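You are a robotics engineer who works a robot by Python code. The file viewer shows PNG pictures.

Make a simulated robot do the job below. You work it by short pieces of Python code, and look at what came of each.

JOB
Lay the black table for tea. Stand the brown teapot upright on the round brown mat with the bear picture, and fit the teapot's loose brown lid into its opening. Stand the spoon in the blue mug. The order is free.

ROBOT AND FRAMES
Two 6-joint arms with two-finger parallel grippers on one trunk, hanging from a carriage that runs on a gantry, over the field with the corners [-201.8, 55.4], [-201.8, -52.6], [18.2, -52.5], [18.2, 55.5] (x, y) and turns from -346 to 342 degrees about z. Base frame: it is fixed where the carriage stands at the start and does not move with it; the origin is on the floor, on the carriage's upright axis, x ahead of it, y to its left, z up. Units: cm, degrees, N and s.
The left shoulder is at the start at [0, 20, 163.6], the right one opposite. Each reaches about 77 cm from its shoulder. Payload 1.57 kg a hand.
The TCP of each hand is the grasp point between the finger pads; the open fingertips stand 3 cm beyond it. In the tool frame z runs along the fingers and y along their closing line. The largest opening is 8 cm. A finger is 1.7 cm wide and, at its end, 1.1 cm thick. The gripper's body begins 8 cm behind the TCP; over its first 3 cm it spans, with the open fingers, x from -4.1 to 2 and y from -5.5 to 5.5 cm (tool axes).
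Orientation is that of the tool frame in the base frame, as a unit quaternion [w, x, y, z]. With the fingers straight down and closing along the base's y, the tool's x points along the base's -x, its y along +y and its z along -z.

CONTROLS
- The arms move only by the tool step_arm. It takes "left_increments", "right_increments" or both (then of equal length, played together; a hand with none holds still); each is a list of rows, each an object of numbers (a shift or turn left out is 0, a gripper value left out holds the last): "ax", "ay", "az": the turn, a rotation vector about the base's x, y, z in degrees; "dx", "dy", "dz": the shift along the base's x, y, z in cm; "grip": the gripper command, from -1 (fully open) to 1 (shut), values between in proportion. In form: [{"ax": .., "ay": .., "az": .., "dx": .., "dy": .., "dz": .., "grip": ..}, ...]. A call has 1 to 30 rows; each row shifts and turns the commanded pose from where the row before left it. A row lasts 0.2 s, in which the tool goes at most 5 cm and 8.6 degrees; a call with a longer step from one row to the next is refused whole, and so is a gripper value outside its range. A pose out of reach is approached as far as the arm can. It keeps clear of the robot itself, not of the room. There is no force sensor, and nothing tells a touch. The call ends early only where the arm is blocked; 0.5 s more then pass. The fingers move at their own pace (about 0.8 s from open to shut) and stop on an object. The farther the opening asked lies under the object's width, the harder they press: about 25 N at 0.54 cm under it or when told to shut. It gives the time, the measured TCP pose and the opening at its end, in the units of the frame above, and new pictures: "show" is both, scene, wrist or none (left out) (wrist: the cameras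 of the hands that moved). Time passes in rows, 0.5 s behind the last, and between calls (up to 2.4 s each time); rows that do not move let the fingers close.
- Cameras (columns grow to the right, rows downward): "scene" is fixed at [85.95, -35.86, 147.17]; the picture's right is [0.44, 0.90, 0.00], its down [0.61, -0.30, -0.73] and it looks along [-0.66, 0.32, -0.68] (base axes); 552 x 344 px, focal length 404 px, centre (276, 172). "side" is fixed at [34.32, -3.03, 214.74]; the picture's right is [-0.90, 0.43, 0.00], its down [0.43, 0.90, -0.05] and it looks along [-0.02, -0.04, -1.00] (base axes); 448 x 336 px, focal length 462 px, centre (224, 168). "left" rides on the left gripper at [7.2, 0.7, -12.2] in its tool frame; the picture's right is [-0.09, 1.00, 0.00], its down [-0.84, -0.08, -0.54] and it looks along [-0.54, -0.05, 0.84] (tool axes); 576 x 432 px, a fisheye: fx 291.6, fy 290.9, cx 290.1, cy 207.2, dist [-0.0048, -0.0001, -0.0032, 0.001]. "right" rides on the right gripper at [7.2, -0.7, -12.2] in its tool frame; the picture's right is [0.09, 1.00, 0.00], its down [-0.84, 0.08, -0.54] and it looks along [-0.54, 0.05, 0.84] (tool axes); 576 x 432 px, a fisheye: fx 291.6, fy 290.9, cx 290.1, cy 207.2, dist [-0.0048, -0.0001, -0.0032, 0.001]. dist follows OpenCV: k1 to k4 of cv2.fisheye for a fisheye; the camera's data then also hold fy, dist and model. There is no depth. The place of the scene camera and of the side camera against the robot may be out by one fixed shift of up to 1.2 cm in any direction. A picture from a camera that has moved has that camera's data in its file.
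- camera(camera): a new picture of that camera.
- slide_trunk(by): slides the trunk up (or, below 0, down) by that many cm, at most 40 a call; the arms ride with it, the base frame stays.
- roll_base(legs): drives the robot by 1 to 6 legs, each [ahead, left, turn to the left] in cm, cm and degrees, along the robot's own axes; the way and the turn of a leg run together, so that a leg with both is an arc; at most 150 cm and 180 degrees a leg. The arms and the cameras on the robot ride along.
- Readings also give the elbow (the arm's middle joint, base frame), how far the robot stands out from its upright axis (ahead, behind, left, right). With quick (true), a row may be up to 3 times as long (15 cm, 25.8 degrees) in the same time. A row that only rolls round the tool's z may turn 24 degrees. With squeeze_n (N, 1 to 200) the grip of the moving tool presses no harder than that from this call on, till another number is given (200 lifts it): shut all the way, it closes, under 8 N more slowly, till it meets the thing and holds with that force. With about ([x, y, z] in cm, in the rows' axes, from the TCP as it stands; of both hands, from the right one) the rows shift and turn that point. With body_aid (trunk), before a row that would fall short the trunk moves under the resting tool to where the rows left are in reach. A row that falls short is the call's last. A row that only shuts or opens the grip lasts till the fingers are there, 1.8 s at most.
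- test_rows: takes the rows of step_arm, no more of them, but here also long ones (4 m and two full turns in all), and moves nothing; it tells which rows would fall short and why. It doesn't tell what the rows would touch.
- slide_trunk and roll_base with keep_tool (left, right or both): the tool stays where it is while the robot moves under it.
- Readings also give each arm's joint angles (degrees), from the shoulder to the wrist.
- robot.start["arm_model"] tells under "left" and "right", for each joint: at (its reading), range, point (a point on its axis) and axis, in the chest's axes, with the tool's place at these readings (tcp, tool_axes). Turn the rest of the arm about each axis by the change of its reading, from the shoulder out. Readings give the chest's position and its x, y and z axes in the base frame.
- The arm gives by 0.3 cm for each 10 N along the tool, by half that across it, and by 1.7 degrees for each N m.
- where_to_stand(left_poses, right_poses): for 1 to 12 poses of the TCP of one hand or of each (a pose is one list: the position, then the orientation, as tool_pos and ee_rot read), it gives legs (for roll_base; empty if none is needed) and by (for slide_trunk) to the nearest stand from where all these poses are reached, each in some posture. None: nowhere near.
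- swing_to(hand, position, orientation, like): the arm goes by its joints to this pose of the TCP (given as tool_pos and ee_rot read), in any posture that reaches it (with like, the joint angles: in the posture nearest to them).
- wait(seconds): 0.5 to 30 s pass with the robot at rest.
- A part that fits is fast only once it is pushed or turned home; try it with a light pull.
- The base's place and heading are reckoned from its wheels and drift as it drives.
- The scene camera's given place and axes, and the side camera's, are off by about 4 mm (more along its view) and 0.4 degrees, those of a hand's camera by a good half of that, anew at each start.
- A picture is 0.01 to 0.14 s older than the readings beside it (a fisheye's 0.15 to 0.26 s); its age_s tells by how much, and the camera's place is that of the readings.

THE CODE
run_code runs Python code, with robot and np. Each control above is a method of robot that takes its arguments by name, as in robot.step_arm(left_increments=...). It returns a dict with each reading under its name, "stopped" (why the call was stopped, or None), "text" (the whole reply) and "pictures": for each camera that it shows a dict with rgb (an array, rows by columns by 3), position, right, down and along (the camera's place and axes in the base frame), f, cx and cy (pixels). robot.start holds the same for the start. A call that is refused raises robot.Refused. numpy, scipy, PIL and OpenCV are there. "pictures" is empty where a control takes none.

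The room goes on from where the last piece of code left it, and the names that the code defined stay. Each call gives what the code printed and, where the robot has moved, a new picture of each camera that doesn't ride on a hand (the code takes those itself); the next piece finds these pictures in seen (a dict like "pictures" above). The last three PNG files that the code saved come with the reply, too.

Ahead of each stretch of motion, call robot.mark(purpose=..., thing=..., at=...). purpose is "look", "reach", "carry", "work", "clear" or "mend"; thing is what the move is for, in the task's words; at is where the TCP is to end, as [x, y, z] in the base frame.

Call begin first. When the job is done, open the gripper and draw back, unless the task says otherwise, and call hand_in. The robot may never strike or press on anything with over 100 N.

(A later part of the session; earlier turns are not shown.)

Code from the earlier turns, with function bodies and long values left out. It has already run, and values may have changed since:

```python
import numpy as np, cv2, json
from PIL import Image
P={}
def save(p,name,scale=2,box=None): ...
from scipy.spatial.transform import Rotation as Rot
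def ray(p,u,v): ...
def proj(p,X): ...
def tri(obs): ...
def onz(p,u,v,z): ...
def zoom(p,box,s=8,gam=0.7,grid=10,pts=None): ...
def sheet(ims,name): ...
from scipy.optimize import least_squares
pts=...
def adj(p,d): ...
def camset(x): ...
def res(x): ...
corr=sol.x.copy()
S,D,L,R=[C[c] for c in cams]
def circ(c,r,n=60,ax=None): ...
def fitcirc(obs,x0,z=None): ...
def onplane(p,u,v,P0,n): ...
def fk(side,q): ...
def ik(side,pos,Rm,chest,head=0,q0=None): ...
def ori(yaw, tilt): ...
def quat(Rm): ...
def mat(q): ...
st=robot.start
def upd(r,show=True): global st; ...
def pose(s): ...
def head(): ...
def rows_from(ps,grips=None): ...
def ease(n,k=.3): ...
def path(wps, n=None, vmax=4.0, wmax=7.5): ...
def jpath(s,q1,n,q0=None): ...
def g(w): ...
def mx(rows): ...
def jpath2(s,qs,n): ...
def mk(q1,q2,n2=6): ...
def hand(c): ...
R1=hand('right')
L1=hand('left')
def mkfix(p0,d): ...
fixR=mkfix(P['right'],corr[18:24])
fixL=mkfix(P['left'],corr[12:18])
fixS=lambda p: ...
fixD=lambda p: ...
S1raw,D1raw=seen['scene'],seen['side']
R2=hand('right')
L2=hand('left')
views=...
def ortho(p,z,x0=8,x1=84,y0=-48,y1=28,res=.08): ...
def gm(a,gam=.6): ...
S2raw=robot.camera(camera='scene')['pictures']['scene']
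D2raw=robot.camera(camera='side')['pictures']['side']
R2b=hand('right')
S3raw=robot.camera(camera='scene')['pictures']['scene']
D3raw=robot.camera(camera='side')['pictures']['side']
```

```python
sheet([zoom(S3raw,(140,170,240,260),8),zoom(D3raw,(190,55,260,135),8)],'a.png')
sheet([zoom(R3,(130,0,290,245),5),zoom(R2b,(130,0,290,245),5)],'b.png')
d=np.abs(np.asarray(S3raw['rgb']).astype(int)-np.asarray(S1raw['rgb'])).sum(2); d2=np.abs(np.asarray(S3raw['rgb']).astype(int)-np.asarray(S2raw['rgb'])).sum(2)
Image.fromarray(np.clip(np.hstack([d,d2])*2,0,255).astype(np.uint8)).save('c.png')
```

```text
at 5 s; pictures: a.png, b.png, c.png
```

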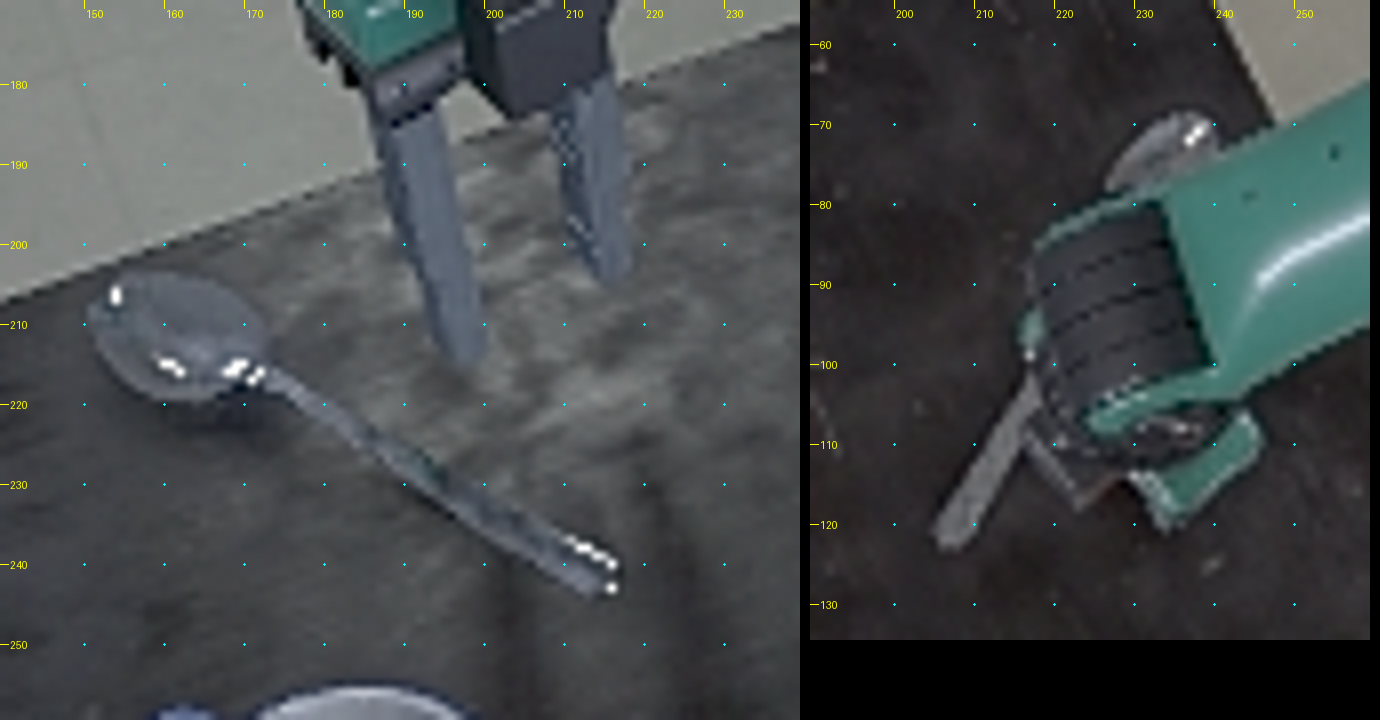

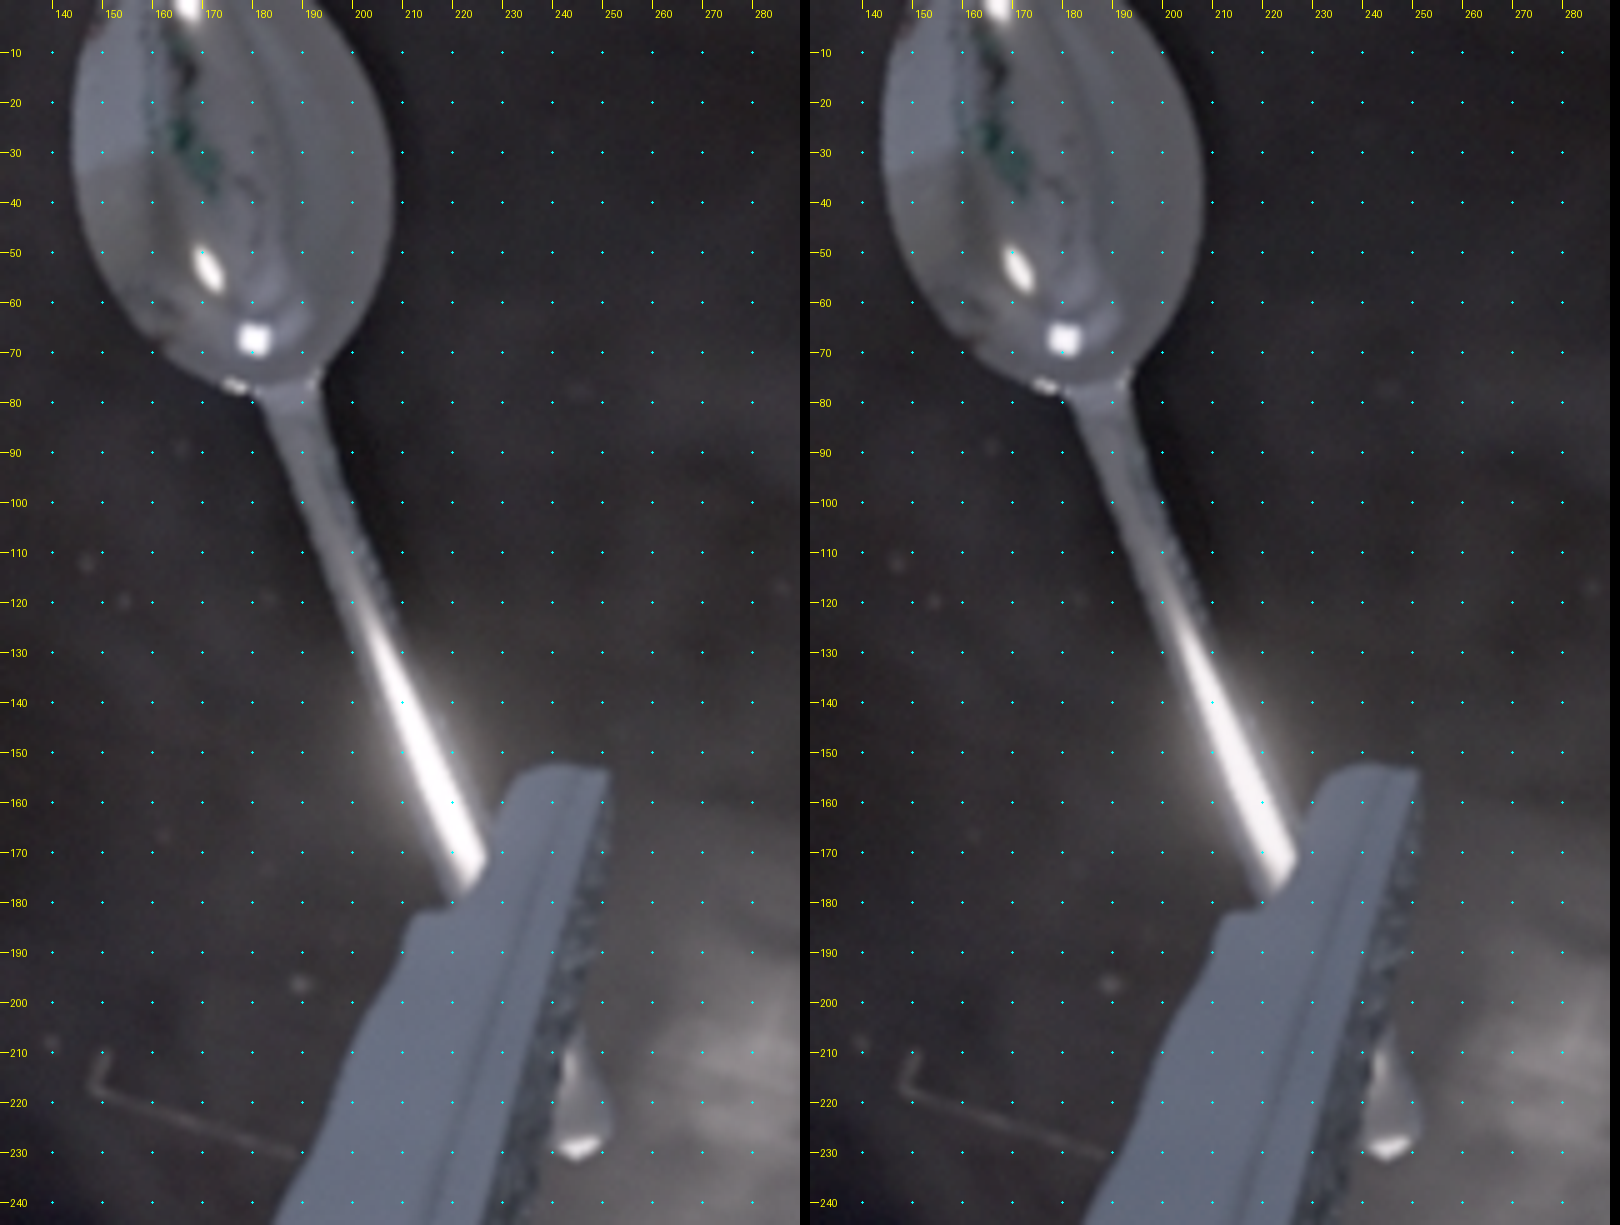

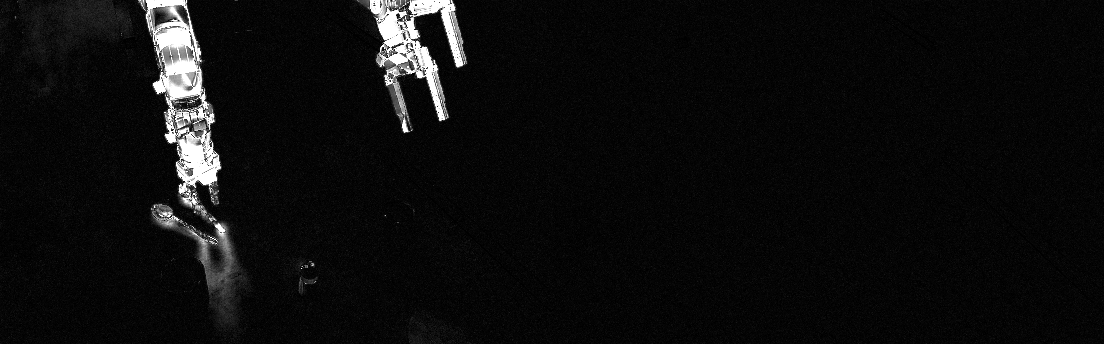

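```python
L3=hand('left')
V={'scene':P['scene'],'side':P['side'],'L0':P['left'],'R0':P['right'],'R3':R3,'L3':L3}
Vf={'scene':S,'side':D,'L0':L,'R0':R,'R3':fixR(R3),'L3':fixL(L3)}
O={k:ortho(p,74.05) for k,p in Vf.items()}
sheet([gm(O[k][:620],.5).resize((760,496)) for k in('scene','side')],'a.png')
sheet([gm(O[k][:620],.5).resize((760,496)) for k in('R0','R3')],'b.png')
sheet([gm(O[k][:620],.5).resize((760,496)) for k in('L0','L3')],'c.png')
```

```text
at 5 s; pictures: a.png, b.png, c.png
```

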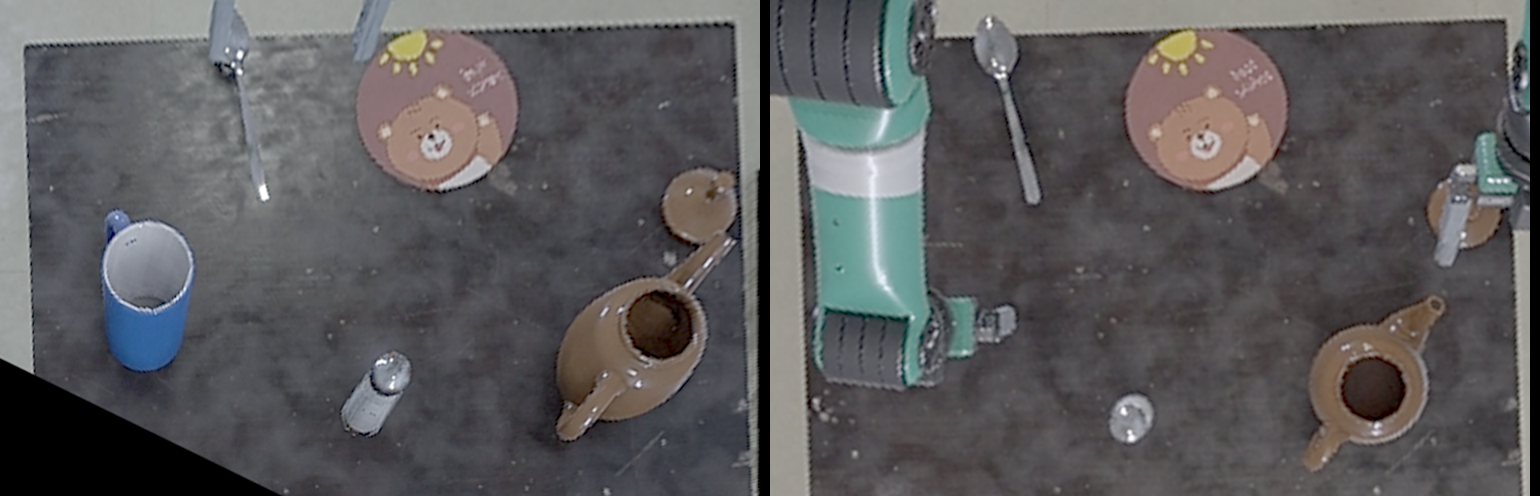

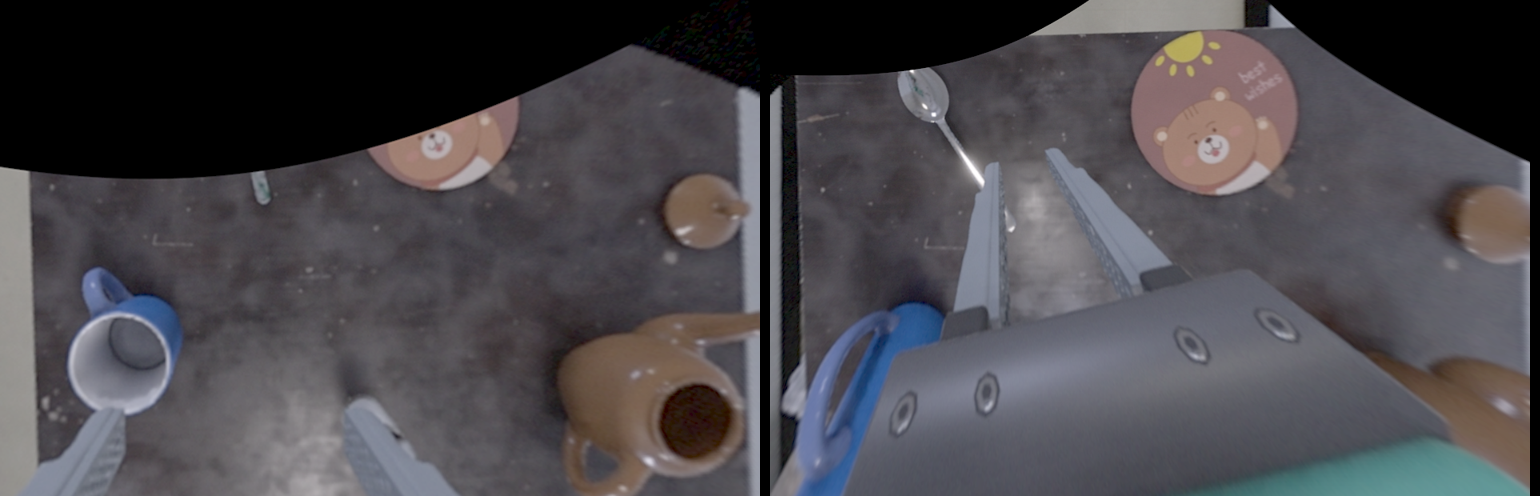

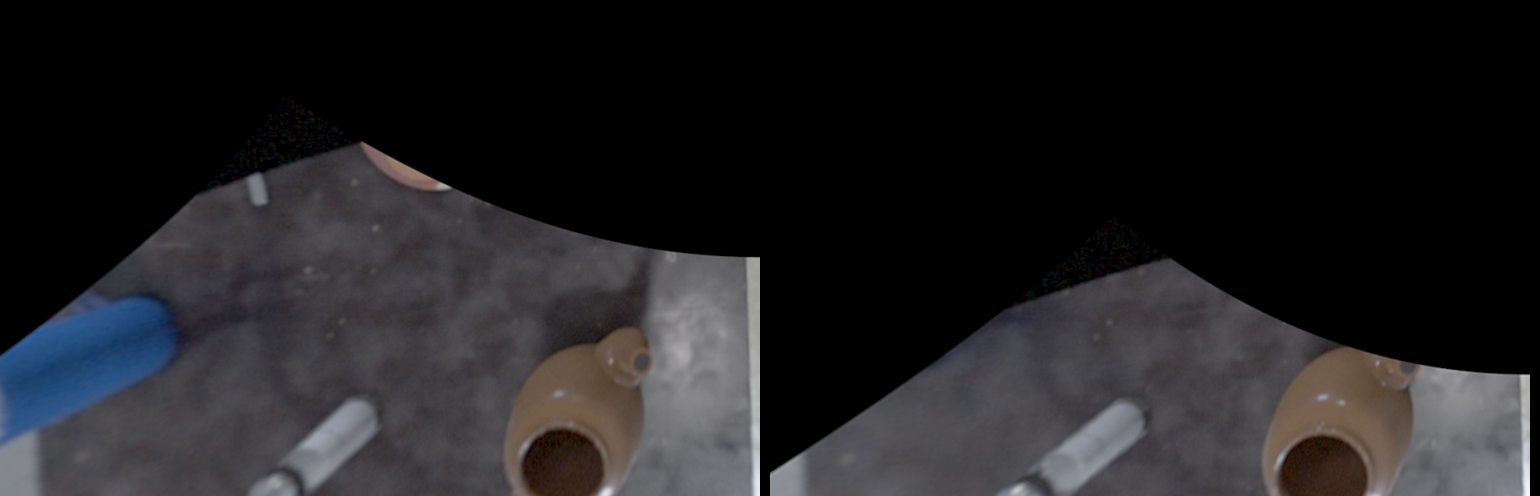

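```python
def hp(a):
    gI=np.log(cv2.cvtColor(a,cv2.COLOR_RGB2GRAY).astype(np.float32)+12); return cv2.GaussianBlur(gI,(0,0),2.0)-cv2.GaussianBlur(gI,(0,0),12)
Hh={k:hp(O[k]) for k in O}
def w2i(x,y): return (x-8)/.08,(y+48)/.08
def match(a,b,x,y,half=24,srch=18):
    i,j=[int(round(t)) for t in w2i(x,y)]
    if i-half-srch<0 or j-half-srch<0: return None
    T=Hh[a][i-half:i+half+1,j-half:j+half+1];I=Hh[b][i-half-srch:i+half+srch+1,j-half-srch:j+half+srch+1]
    if I.shape!=(2*(half+srch)+1,)*2 or O[b][i-half:i+half,j-half:j+half].sum(2).min()<5 or O[a][i-half:i+half,j-half:j+half].sum(2).min()<5: return None
    m=cv2.matchTemplate(I,T,cv2.TM_CCOEFF_NORMED);k=np.unravel_index(m.argmax(),m.shape)
    if min(k)==0 or max(k)==2*srch: return None
    sub=lambda a,b,c:.5*(a-c)/(a-2*b+c)
    di=k[0]-srch+sub(*m[k[0]-1:k[0]+2,k[1]]);dj=k[1]-srch+sub(*m[k[0],k[1]-1:k[1]+2])
    return m.max(),np.array([8+i*.08,-48+j*.08]),np.array([8+(i+di)*.08,-48+(j+dj)*.08])
D1o=ortho(fixD(D1raw),74.05); O['side']=D1o; Hh['side']=hp(D1o)
obs=[]
excl=[((41,-34),8),((46,11),11),((50,-10),6),((29,21),5.5),((13,-25),5),((20,-24),4),((26,-22),4),((18,-32),4),((24,-28),4)]
for a,b in [('R0','R3'),('side','R3'),('scene','R3'),('side','R0'),('scene','side'),('L0','R0'),('side','L0'),('L0','L3'),('side','L3')]:
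    n=0
    for x in np.arange(13,80,3.):
        for y in np.arange(-42,24,3.):
            if any(np.hypot(x-c[0],y-c[1])<r for c,r in excl): continue
            m=match(a,b,x,y)
            if m and m[0]>.72:
                onmat=min(np.hypot(x-c[0],y-c[1]) for c in[(18.9,-4.4),(70.8,-23),(69,6)])
                if 6<onmat<10.5: continue
                obs.append((a,b,proj(Vf[a],np.r_[m[1],74.05])[0],proj(Vf[b],np.r_[m[2],74.05])[0],onmat<=6)); n+=1
    print(a,b,n)
tool={'R0':(views[0]['tp'],views[0]['tR']),'L0':(views[1]['tp'],views[1]['tR']),'R3':pose('right'),'L3':pose('left')}
sheet([zoom(R3,(230,140,345,200),8),zoom(P['right'],(340,145,400,205),8)],'a.png')
sheet([zoom(S3raw,(180,185,225,225),12),zoom(S3raw,(385,95,455,145),12)],'b.png')
```

```text
R0 R3 35
side R3 50
scene R3 37
side R0 162
scene side 139
L0 R0 91
side L0 137
L0 L3 137
side L3 84
at 5 s; pictures: a.png, b.png
```

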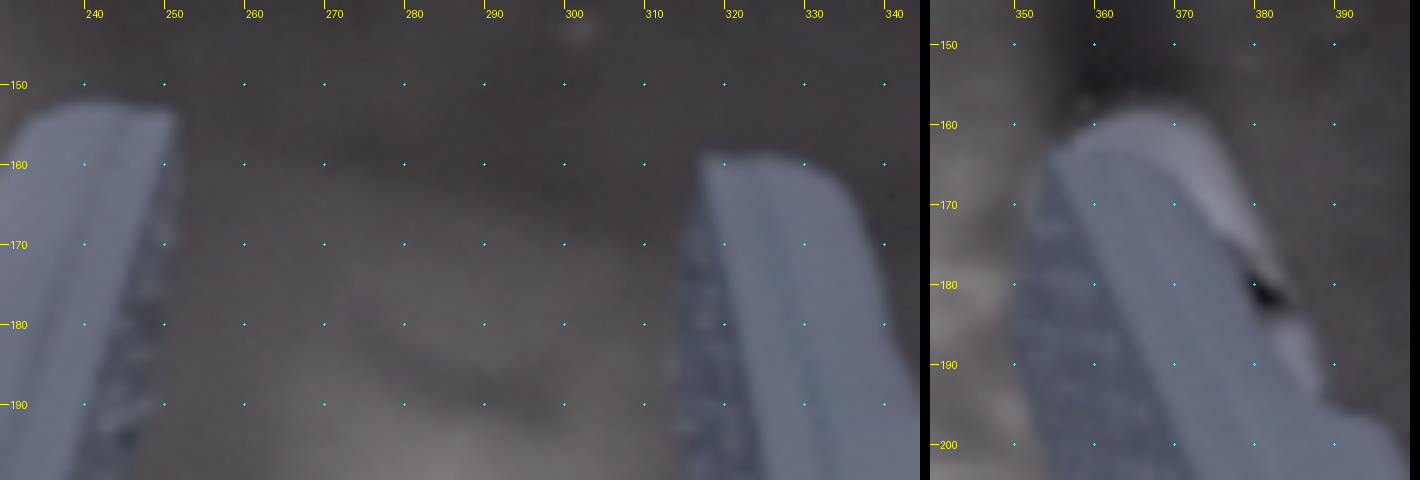

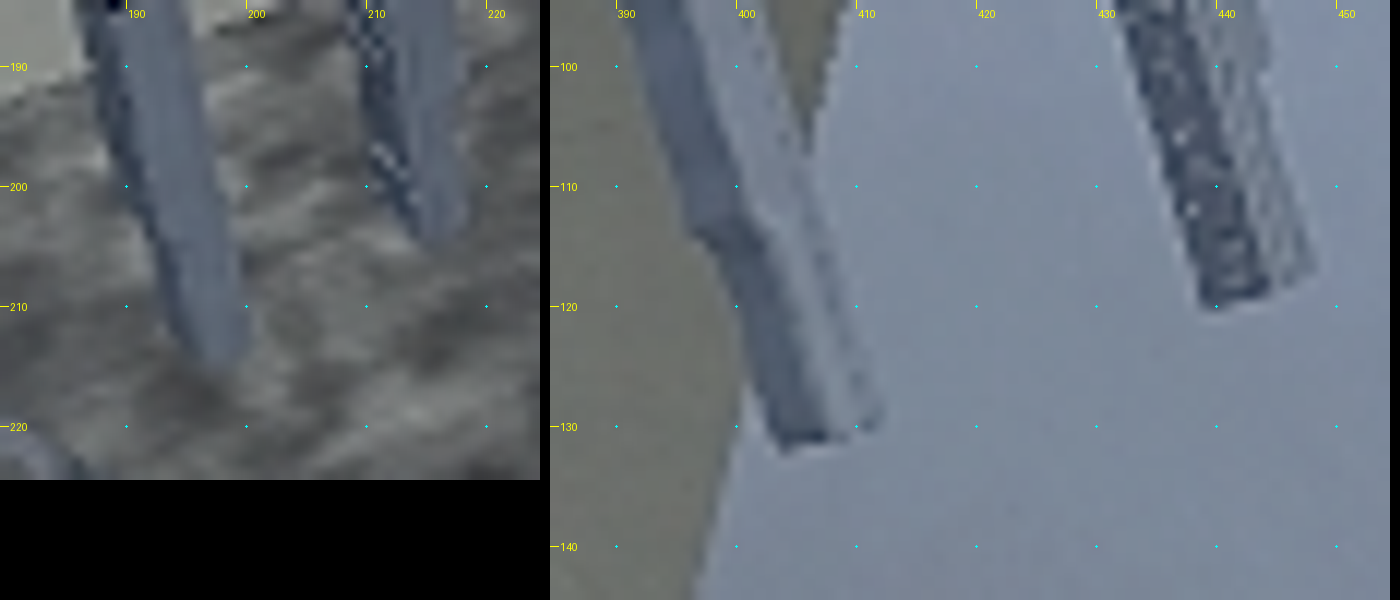

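```python
def rays(p,UV):
    UV=np.atleast_2d(UV);x=(UV[:,0]-p['cx'])/p['f']; y=(UV[:,1]-p['cy'])/p.get('fy',p['f'])
    if p.get('model')=='fisheye':
        td=np.hypot(x,y); k=p['dist']; t=td
        for _ in range(8): t=td/(1+k[0]*t**2+k[1]*t**4+k[2]*t**6+k[3]*t**8)
        s=np.sin(t)/td; d=np.c_[x*s,y*s,np.cos(t)]
    else: d=np.c_[x,y,np.ones_like(x)]
    return d@np.array([p['right'],p['down'],p['along']])
def hit(p,UV,z):
    d=rays(p,UV); return p['position']+d*((z-p['position'][2])/d[:,2])[:,None]
def handcam(p,tp,tR,m,e=np.zeros(6)):
    q=adj(p,np.r_[tR@m[:3],tR@m[3:]]); E=Rot.from_rotvec(np.radians(e[3:])).as_matrix()
    q['position']=tp+e[:3]+E@(q['position']-tp)
    for k in('right','down','along'):q[k]=E@q[k]
    return q,tp+e[:3],E@tR
grp={}
for a,b,ua,ub,m in obs: grp.setdefault((a,b),[]).append(np.r_[ua,ub,m])
grp={k:np.array(v) for k,v in grp.items()}
hv=['R0','R3','L0','L3']
tipobs=[('R3','R3',1,-1.81,(251.5,153.3)),('R3','R3',1,1.81,(317.2,158.6)),('R0','R0',1,-4,(213.3,151.5)),('R0','R0',1,4,(354.5,162.8)),('R0','R0',-1,-4,(215.3,177)),('R0','R0',-1,4,(350.3,187.5)),
('L0','L0',1,-3.99,(217.5,164.7)),('L0','L0',1,3.99,(358.3,151.7)),('L0','L0',-1,3.99,(358,178)),
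('scene','L3',1,3.99,(438.7,120.3)),('scene','L3',-1,3.99,(444.3,119.3)),('scene','R3',-1,1.81,(214.5,205.3)),('scene','R3',-1,-1.81,(200.3,213.7))]
p3={n:{ {'left':'L0','right':'R0'}.get(c,c):uv for c,uv in pts[n].items()} for n in('open','spout','knob')}
def unpack(x):
    Cc={};T={}
    Cc['scene']=adj(V['scene'],np.r_[x[:3]+x[12:15],x[3:6]]);Cc['side']=adj(V['side'],np.r_[x[6:9]+x[12:15],x[9:12]])
    for i,k in enumerate(hv):
        m=x[15:21] if k[0]=='R' else x[21:27]
        Cc[k],a,b=handcam(V[k],*tool[k],m,x[27+6*i:33+6*i]);T[k]=(a,b)
    return Cc,T
def res2(x,ret=False):
    Cc,T=unpack(x);r=[];tz,mt,hw=x[51:54]
    for (a,b),G in grp.items():
        X=hit(Cc[a],G[:,:2],tz+mt*G[:,4]); r.append(((proj(Cc[b],X)-G[:,2:4])/0.8).ravel())
    rt=[(proj(Cc[c],T[k][0]+T[k][1]@[sx*hw,y,3])[0]-uv)/0.7 for c,k,sx,y,uv in tipobs]
    r+=rt
    for i,n in enumerate(p3):
        for c,uv in p3[n].items(): r.append((proj(Cc[c],x[54+3*i:57+3*i])[0]-uv)/0.7)
    r=np.concatenate(r); rr_=np.sign(r)*np.sqrt(2*np.log1p(r**2/2))
    sg=np.r_[[.3]*3,[.3]*3,[.3]*3,[.3]*3,[.6]*3,([.2]*3+[.2]*3)*2,([.06]*3+[.15]*3)*4]
    if ret: return np.array(rt)*.7,np.median(np.abs(r))*.8
    return np.r_[rr_,x[:51]/sg,(mt-.2)/.15,(hw-.85)/.05]
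x0=np.r_[corr[:12],corr[24:27],np.zeros(36),74.1,.2,.85,46.02,11.36,82.91,38.21,17.25,82.9,29.13,21.32,77.68]
s2=least_squares(res2,x0); x=s2.x; cov=np.linalg.inv(s2.jac.T@s2.jac)
print('fixed',x[:12],x[12:15]);print('mR',x[15:21],'mL',x[21:27]);print(x[27:51].reshape(4,6));print('tz,mat,hw',x[51:54],np.sqrt(np.diag(cov))[51:54]);print(x[54:].reshape(3,3));print(res2(x,True))
Cc,T=unpack(x); XB=x.copy()
```

```text
fixed [-0.11  0.15 -0.16 -0.17  0.05  0.05 -0.03 -0.11  0.01 -0.04 -0.12 -0.24] [-0.56  0.16 -0.59]
mR [-0.02  0.47 -0.07 -0.04 -0.18  0.04] mL [ 0.02 -0.06 -0.09  0.04 -0.04  0.15]
[[ 0.    0.06  0.03  0.17  0.01 -0.04]
 [ 0.01 -0.06 -0.   -0.19 -0.15 -0.02]
 [ 0.01 -0.02  0.05 -0.   -0.03  0.  ]
 [-0.02  0.01 -0.07 -0.    0.02 -0.07]]
tz,mat,hw [74.5   0.18  0.83] [0.07 0.02 0.02]
[[45.82 11.48 83.35]
 [38.09 17.32 83.37]
 [29.07 21.39 78.17]]
(array([[-0.26,  0.06],
       [-2.5 , -0.25],
       [ 2.09, -0.08],
       [ 0.51, -0.  ],
       [ 0.81,  0.1 ],
       [-0.6 ,  0.11],
       [ 2.22, -0.31],
       [-0.21,  0.59],
       [-0.25, -0.09],
       [-0.06, -0.83],
       [ 0.09, -1.28],
       [-0.16,  0.31],
       [ 0.51, -0.38]]), np.float64(0.14709775218767618))
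at 5 s; pictures: none, as the robot has not moved
```

```python
TZ=74.5
fixS=lambda p:adj(p,np.r_[XB[:3]+XB[12:15],XB[3:6]]); fixD=lambda p:adj(p,np.r_[XB[6:9]+XB[12:15],XB[9:12]])
def fixH(p,s):
    tp,tR=pose(s); return handcam(p,tp,tR,XB[15:21] if s=='right' else XB[21:27])[0]
S,D,Rr=fixS(S3raw),fixD(D3raw),Cc['R3']
E=tri([(S,215.7,242),(D,206.2,122.5),(Rr,245,231)]);N=tri([(S,172.3,216.3),(Rr,187.5,79)]);Tp=tri([(S,151.5,205.5),(D,237.7,68.7)])
print('end',E,'neck',N,'tip',Tp)
es=E[0]-N[0];es[2]=0;es/=np.linalg.norm(es);ns=np.array([-es[1],es[0],0]);print(np.degrees(np.arctan2(es[1],es[0])))
for uv in [(212,240.3),(205,236.3),(198,232.2),(190,227),(182,221.6),(175,217.5)]:
    X=onplane(S,*uv,E[0],ns);print(uv,X,round((E[0]-X)@es,1))
for uv in [(219.5,167),(213,150),(206,130),(199,110),(191.5,90)]:
    X=onplane(Rr,*uv,E[0],ns);print(uv,X,round((E[0]-X)@es,1),onz(Rr,*uv,75.3))
print('len',np.linalg.norm((E[0]-Tp[0])[:2]))
print('mug rim',fitcirc([(Cc['R0'],[(210,92),(180,122),(242.5,124),(190,100),(233,101),(190,145),(235,145)]),(S,[(185,256),(160.5,277),(202.5,270),(178,292),(195,286),(168,263)]),(D,[(142.3,104),(168.8,104),(155.5,90.8),(155.5,117.2)])],[41,-33,83,4]))
for z in (74.8,75.2,75.6,76): print('mug floor',z,fitcirc([(Cc['R0'],[(203.3,106),(226,128),(210,120.5),(240,122.7),(207,95)])],[41,-33,83,3],z=z)[0])
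print('mug handle',tri([(S,160,262),(D,172.5,86.5),(Cc['R0'],192,64)]))
```

```text
end (array([ 30.28, -23.65,  74.96]), [0.08, 0.1, 0.04]) neck (array([ 19.56, -30.31,  75.76]), [0.06, 0.06]) tip (array([ 14.76, -33.94,  76.47]), [0.05, 0.05])
31.851388539046777
(212, 240.3) [ 29.28 -24.27  74.71] 1.2
(205, 236.3) [ 27.6  -25.31  74.79] 3.2
(198, 232.2) [ 25.9  -26.37  74.91] 5.2
(190, 227) [ 23.96 -27.58  75.25] 7.4
(182, 221.6) [ 22.   -28.79  75.69] 9.7
(175, 217.5) [ 20.22 -29.9   75.81] 11.8
(219.5, 167) [ 25.16 -26.83  75.31] 6.0 [ 25.16 -26.83  75.3 ]
(213, 150) [ 24.   -27.55  75.38] 7.4 [ 24.03 -27.56  75.3 ]
(206, 130) [ 22.72 -28.34  75.38] 8.9 [ 22.75 -28.36  75.3 ]
(199, 110) [ 21.49 -29.11  75.41] 10.4 [ 21.52 -29.14  75.3 ]
(191.5, 90) [ 20.26 -29.87  75.56] 11.8 [ 20.33 -29.95  75.3 ]
len 18.621345279007098
mug rim (array([ 41.21, -33.08,  84.04,   3.74]), np.float64(0.126275577358836))
mug floor 74.8 [ 41.36 -33.24  83.     3.22]
mug floor 75.2 [ 41.26 -33.15  82.95   3.19]
mug floor 75.6 [ 41.16 -33.07  81.85   3.15]
mug floor 76 [ 41.06 -32.99  83.     3.12]
mug handle (array([ 34.68, -36.18,  81.04]), [0.22, 0.22, 0.13])
at 5 s; pictures: none, as the robot has not moved
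```

```python
Gp=E[0]-6.5*es; print(Gp)
tgt=np.r_[Gp[:2],82.0]
rr=rows_from(path([pose('right'),(tgt,ori(32.2,0))],n=4)); print(mx(rr))
t=robot.test_rows(right_increments=rr)['text'];print(t)
if t.startswith('every'):
    robot.mark(purpose='reach',thing='spoon',at=[float(Gp[0]),float(Gp[1]),77.65])
    upd(robot.step_arm(right_increments=rr))
```

```text
[ 24.76 -27.08  74.96]
(np.float64(1.6818728819799684), np.float64(6.376067127365303))
every row is in reach
t 6.1 stopped None
left [37.31, 19.91, 100.88] [0.367, 0.001, 0.93, 0.0] w 7.98 [-0.1, -9.0, 0.0, 97.5, -0.2, -45.5, 0.2]
right [24.66, -27.04, 81.9] [-0.001, -0.279, 0.96, -0.002] w 3.62 [15.9, 15.3, 0.0, 30.6, -0.5, -45.9, -47.9]
chest [-0.04, -0.02, 151.57] base [0.3, -0.08, 0.1]
at 6 s; pictures: scene, side
```

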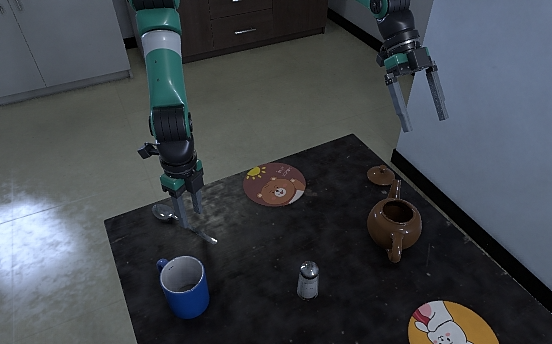

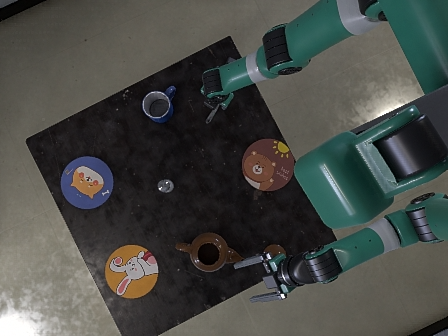

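```python
R4=fixH(hand('right'),'right'); tp,tR=pose('right')
line=np.array([np.r_[(tp+tR@[a,0,0])[:2],75.15] for a in np.arange(-6,12,1.)])
feet=np.array([np.r_[(tp+tR@[a,b,0])[:2],74.6] for a in(-.85,.85) for b in(-1.85,1.85)])
sheet([zoom(R4,(200,0,380,240),4,pts=[line,feet]),zoom(fixS(seen['scene']),(140,170,240,260),8,pts=[line])],'a.png')
```

```text
at 6 s; pictures: a.png
```

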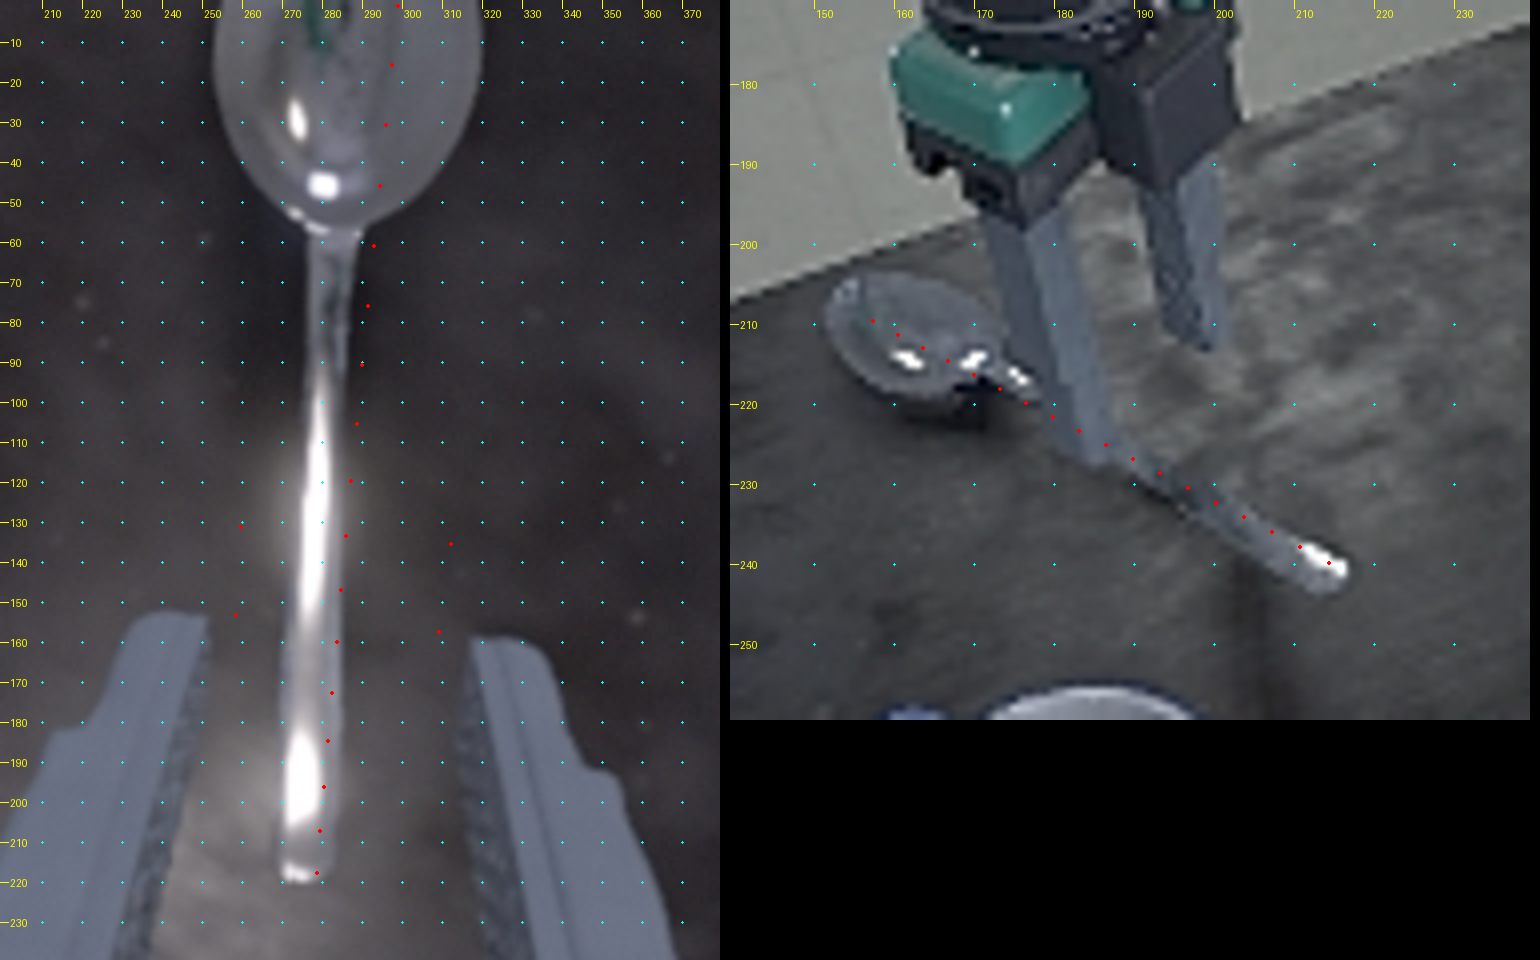

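```python
upd(robot.slide_trunk(by=-4.25))
```

```text
t 7.4 stopped None
left [37.2, 19.95, 96.59] [0.366, 0.0, 0.931, 0.001] w 7.98 [-0.2, -9.0, 0.0, 97.8, -0.2, -45.7, 0.2]
right [24.74, -27.21, 77.81] [-0.001, -0.279, 0.96, -0.003] w 3.62 [15.8, 14.7, 0.0, 31.9, -0.6, -46.6, -47.8]
chest [-0.08, 0.05, 147.25] base [0.3, -0.08, 0.1]
at 7 s; pictures: scene, side
```

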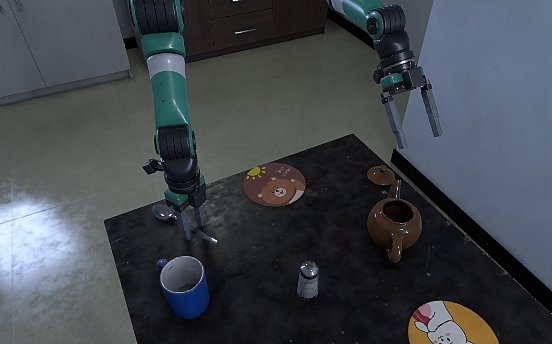

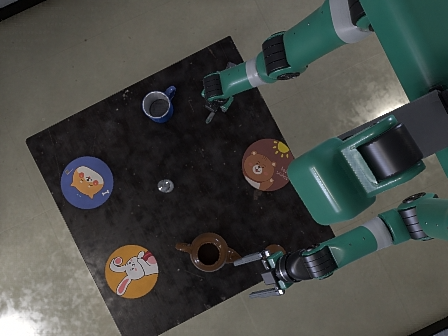

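```python
R5=fixH(hand('right'),'right'); tp,tR=pose('right')
feet=np.array([tp+tR@[a,b,3] for a in(-.85,.85) for b in(-1.85,1.85)])
sheet([zoom(R5,(200,40,380,260),4,pts=[feet]),zoom(fixS(seen['scene']),(150,190,230,260),10,pts=[feet])],'a.png')
print('neck',tri([(R4,282.7,59),(Rr,187.5,79)]))
# table height from the near view against the overhead view
O['R5']=ortho(R5,TZ);O['R4']=ortho(R4,TZ);O['D']=ortho(Cc['R3'],TZ)
for k in('R5','R4','D'):Hh[k]=hp(O[k])
for k in('R4','R5'):
    M=[match('D',k,x,y) for x in np.arange(13,34,1.5) for y in np.arange(-42,0,1.5)]
    M=[m for m in M if m and m[0]>.8]
    A=np.array([m[1] for m in M]);B=np.array([m[2] for m in M])
    Tm,inl=cv2.estimateAffinePartial2D(A,B,ransacReprojThreshold=.12); sc=np.hypot(*Tm[0,:2]); cz=(R5 if k=='R5' else R4)['position'][2]
    print(k,len(M),inl.sum(),round(sc,4),'table z',round(cz-(cz-TZ)/sc,2))
```

```text
neck (array([ 19.98, -30.82,  73.89]), [0.03, 0.03])
R4 197 149 0.9984 table z 74.47
R5 185 127 0.997 table z 74.45
at 7 s; pictures: a.png
```

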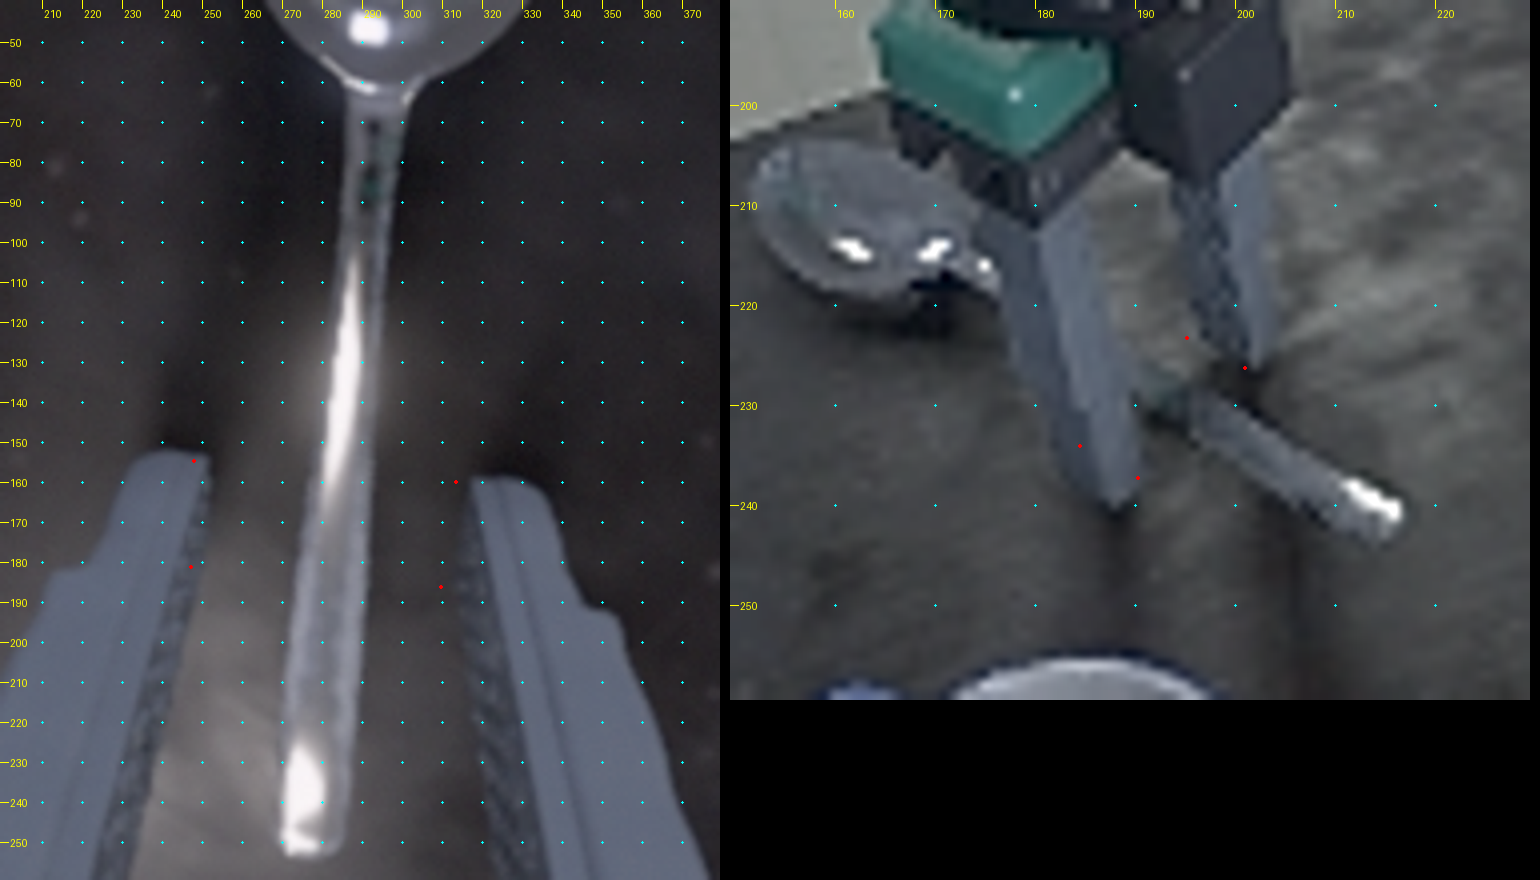

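```python
upd(robot.step_arm(right_increments=[{'dz':-.15,'grip':g(2.4)},{'grip':1}]))
R6=fixH(hand('right'),'right'); zoom(R6,(200,0,380,260),4).save('a.png')
```

```text
t 8.0 stopped None
left [37.21, 19.94, 96.59] [0.366, 0.0, 0.931, 0.001] w 7.98 [-0.2, -9.0, 0.0, 97.8, -0.2, -45.7, 0.2]
right [24.75, -27.11, 77.63] [-0.001, -0.279, 0.96, -0.003] w 0.9 [15.8, 15.2, 0.0, 30.6, -0.6, -45.9, -47.8]
chest [-0.08, 0.05, 147.25] base [0.3, -0.08, 0.1]
at 8 s; pictures: scene, side, a.png
```

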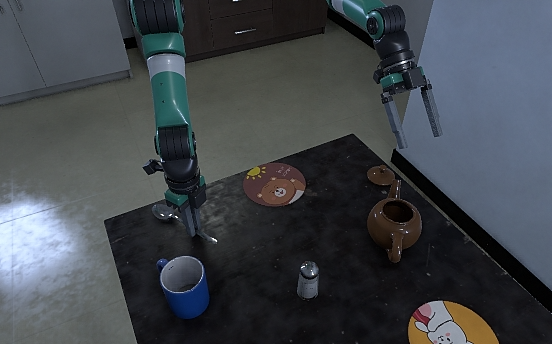

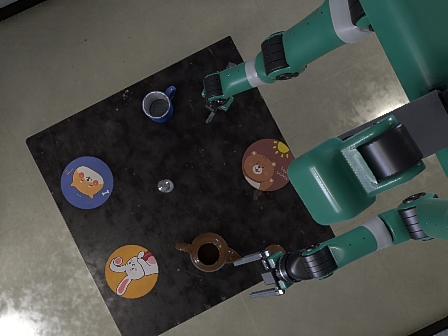

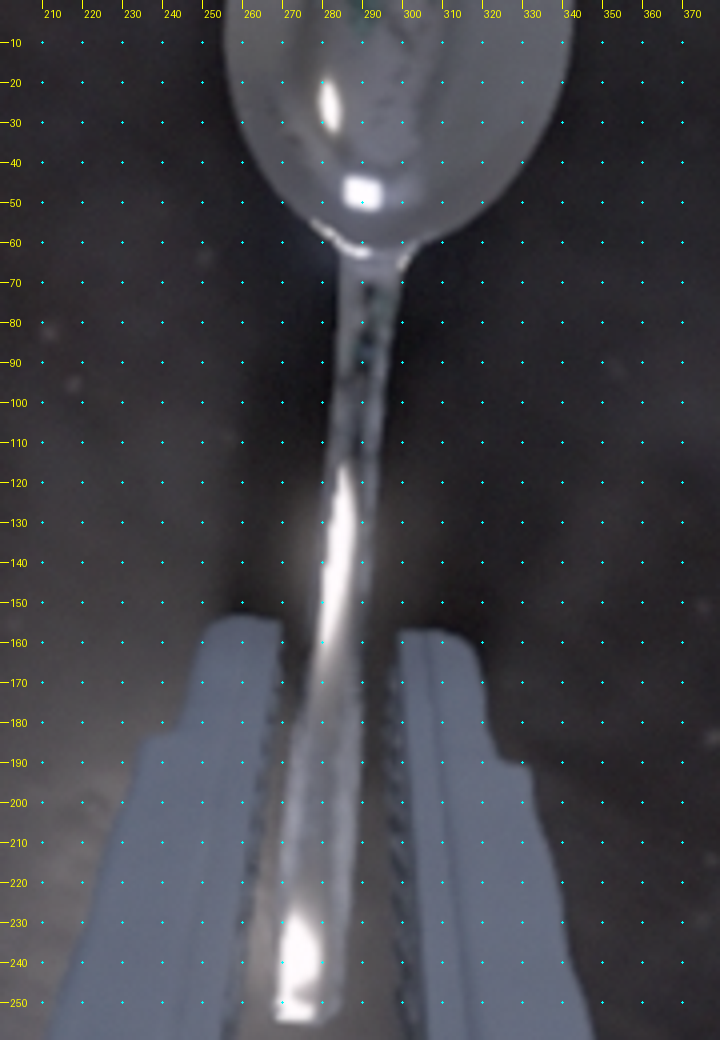

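```python
tp,tR=pose('right'); ch=np.array(st['chest position'])
tipT=tR.T@(Tp[0]-tp); tipT[1]=0; print(tipT)
spT=np.array([tipT,[9,0,3.1],[9,2.1,1.8],[9,-2.1,1.8],[6,0,1.9],[0,0,2.55],[-6.5,0,2.8]])
MUG=np.array([41.22,-33.1]); yaw=-17.6; ea=np.array([np.cos(np.radians(yaw)),np.sin(np.radians(yaw)),0])
Rm=ori(yaw,70)
def tcp_for_tip(z,off=-1.7): return np.r_[MUG,z]+off*ea-Rm@tipT
hov=tcp_for_tip(86.3); fin=tcp_for_tip(75.4); print(hov,fin)
print(ik('right',hov,Rm,ch)); print([(cz,round(ik('right',fin,Rm,np.array([0,0,cz]))[1],2)) for cz in(147,145,143,141,139,137)])
wps=[pose('right'),(tp+[0,0,1.6],ori(32,1.5)),(tp+[2.0,-.3,7.5],ori(25,17)),(np.array([33.5,-29.5,93.5]),ori(5,45)),(hov,Rm)]
ps=path(wps,n=18); rr=rows_from(ps); print(mx(rr))
q=st['right_joint angles']
for p,r in ps:
    q,e_=ik('right',p,r,ch,0,q); X=p+spT@r.T
    print(p,q[[0,1,3,4,5,6]],round(e_,2),'low',X[:4,2].min().round(1),'dist mug',np.linalg.norm(X[:4,:2]-MUG,axis=1).min().round(1))
print(robot.test_rows(right_increments=rr)['text'])
```

```text
[12.09  0.    1.21]
[ 42.46 -33.49  98.07] [ 42.46 -33.49  87.17]
(array([ 17.82,  -1.54,   0.  ,  71.74,  47.01,  -0.27, -47.08]), np.float64(1.2901025641330819e-11))
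[(147, np.float64(2.32)), (145, np.float64(0.88)), (143, np.float64(0.0)), (141, np.float64(0.0)), (139, np.float64(0.0)), (137, np.float64(0.0))]
(np.float64(2.292452227791784), np.float64(7.015065588558477))
[ 24.75 -27.11  77.63] [ 15.88  15.62  29.95  -0.49 -45.48 -47.93] 0.0 low 74.6 dist mug 23.0
[ 24.75 -27.11  78.22] [ 16.31  12.64  37.24   0.18 -49.51 -48.71] 0.0 low 75.1 dist mug 23.0
[ 24.75 -27.11  79.21] [ 17.15   9.06  46.17   1.37 -54.26 -49.94] 0.0 low 75.9 dist mug 23.0
[ 24.86 -27.12  80.55] [ 18.75   5.9   52.54   3.74 -55.   -51.97] 0.79 low 76.8 dist mug 22.9
[ 25.33 -27.19  82.21] [ 21.08   1.53  60.99   7.6  -55.   -54.35] 1.51 low 77.9 dist mug 22.4
[ 26.2  -27.32  84.06] [ 23.79  -2.54  69.43  12.6  -55.   -56.32] 1.77 low 78.9 dist mug 21.5
[ 27.25 -27.51  86.09] [ 26.16  -5.81  76.84  17.35 -55.   -56.97] 1.69 low 80.1 dist mug 20.4
[ 28.43 -27.81  88.02] [ 28.33  -7.74  82.19  21.81 -55.   -56.92] 1.38 low 81.3 dist mug 19.0
[ 29.77 -28.22  89.82] [ 30.39  -8.63  85.97  26.18 -55.   -56.47] 0.86 low 82.5 dist mug 17.4
[ 31.22 -28.7   91.45] [ 32.26  -8.72  88.57  30.27 -55.   -55.71] 0.08 low 83.2 dist mug 15.6
[ 32.75 -29.23  92.89] [ 32.25  -9.3   89.44  33.85 -50.17 -54.39] 0.0 low 83.8 dist mug 13.4
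[ 34.32 -29.8   94.11] [ 31.02  -9.63  89.12  36.78 -43.31 -52.82] 0.0 low 84.4 dist mug 11.1
[ 36.01 -30.49  95.23] [ 28.94  -9.34  87.72  39.13 -35.26 -50.99] 0.0 low 84.9 dist mug 8.6
[ 37.8  -31.28  96.25] [ 26.14  -8.29  85.07  40.84 -26.11 -48.85] 0.0 low 85.4 dist mug 5.9
[ 39.38 -32.01  96.99] [ 23.38  -6.7   81.71  41.72 -17.69 -46.77] 0.0 low 85.7 dist mug 3.5
[ 40.65 -32.61  97.5 ] [ 21.08  -4.92  78.21  42.05 -10.65 -44.94] 0.0 low 86.0 dist mug 1.6
[ 41.58 -33.07  97.82] [ 19.39  -3.32  75.12  42.15  -5.37 -43.56] 0.0 low 86.2 dist mug 0.2
[ 42.15 -33.34  97.99] [ 18.37  -2.2   72.99  42.46  -2.08 -42.99] 0.0 low 86.3 dist mug 0.7
[ 42.46 -33.49  98.07] [ 17.82  -1.54  71.74  47.01  -0.27 -47.08] 0.0 low 86.3 dist mug 1.1
right hand would fall short: row 3, 4, 5, 6, 7, 8 (row 3: joint 5 at its end (1 is at the shoulder); short by 1.1 cm and 2.0 degrees; another posture of the arm reaches the last pose; with body_aid the robot looks for a place from which the rows are in reach)
at 8 s; pictures: scene, side
```

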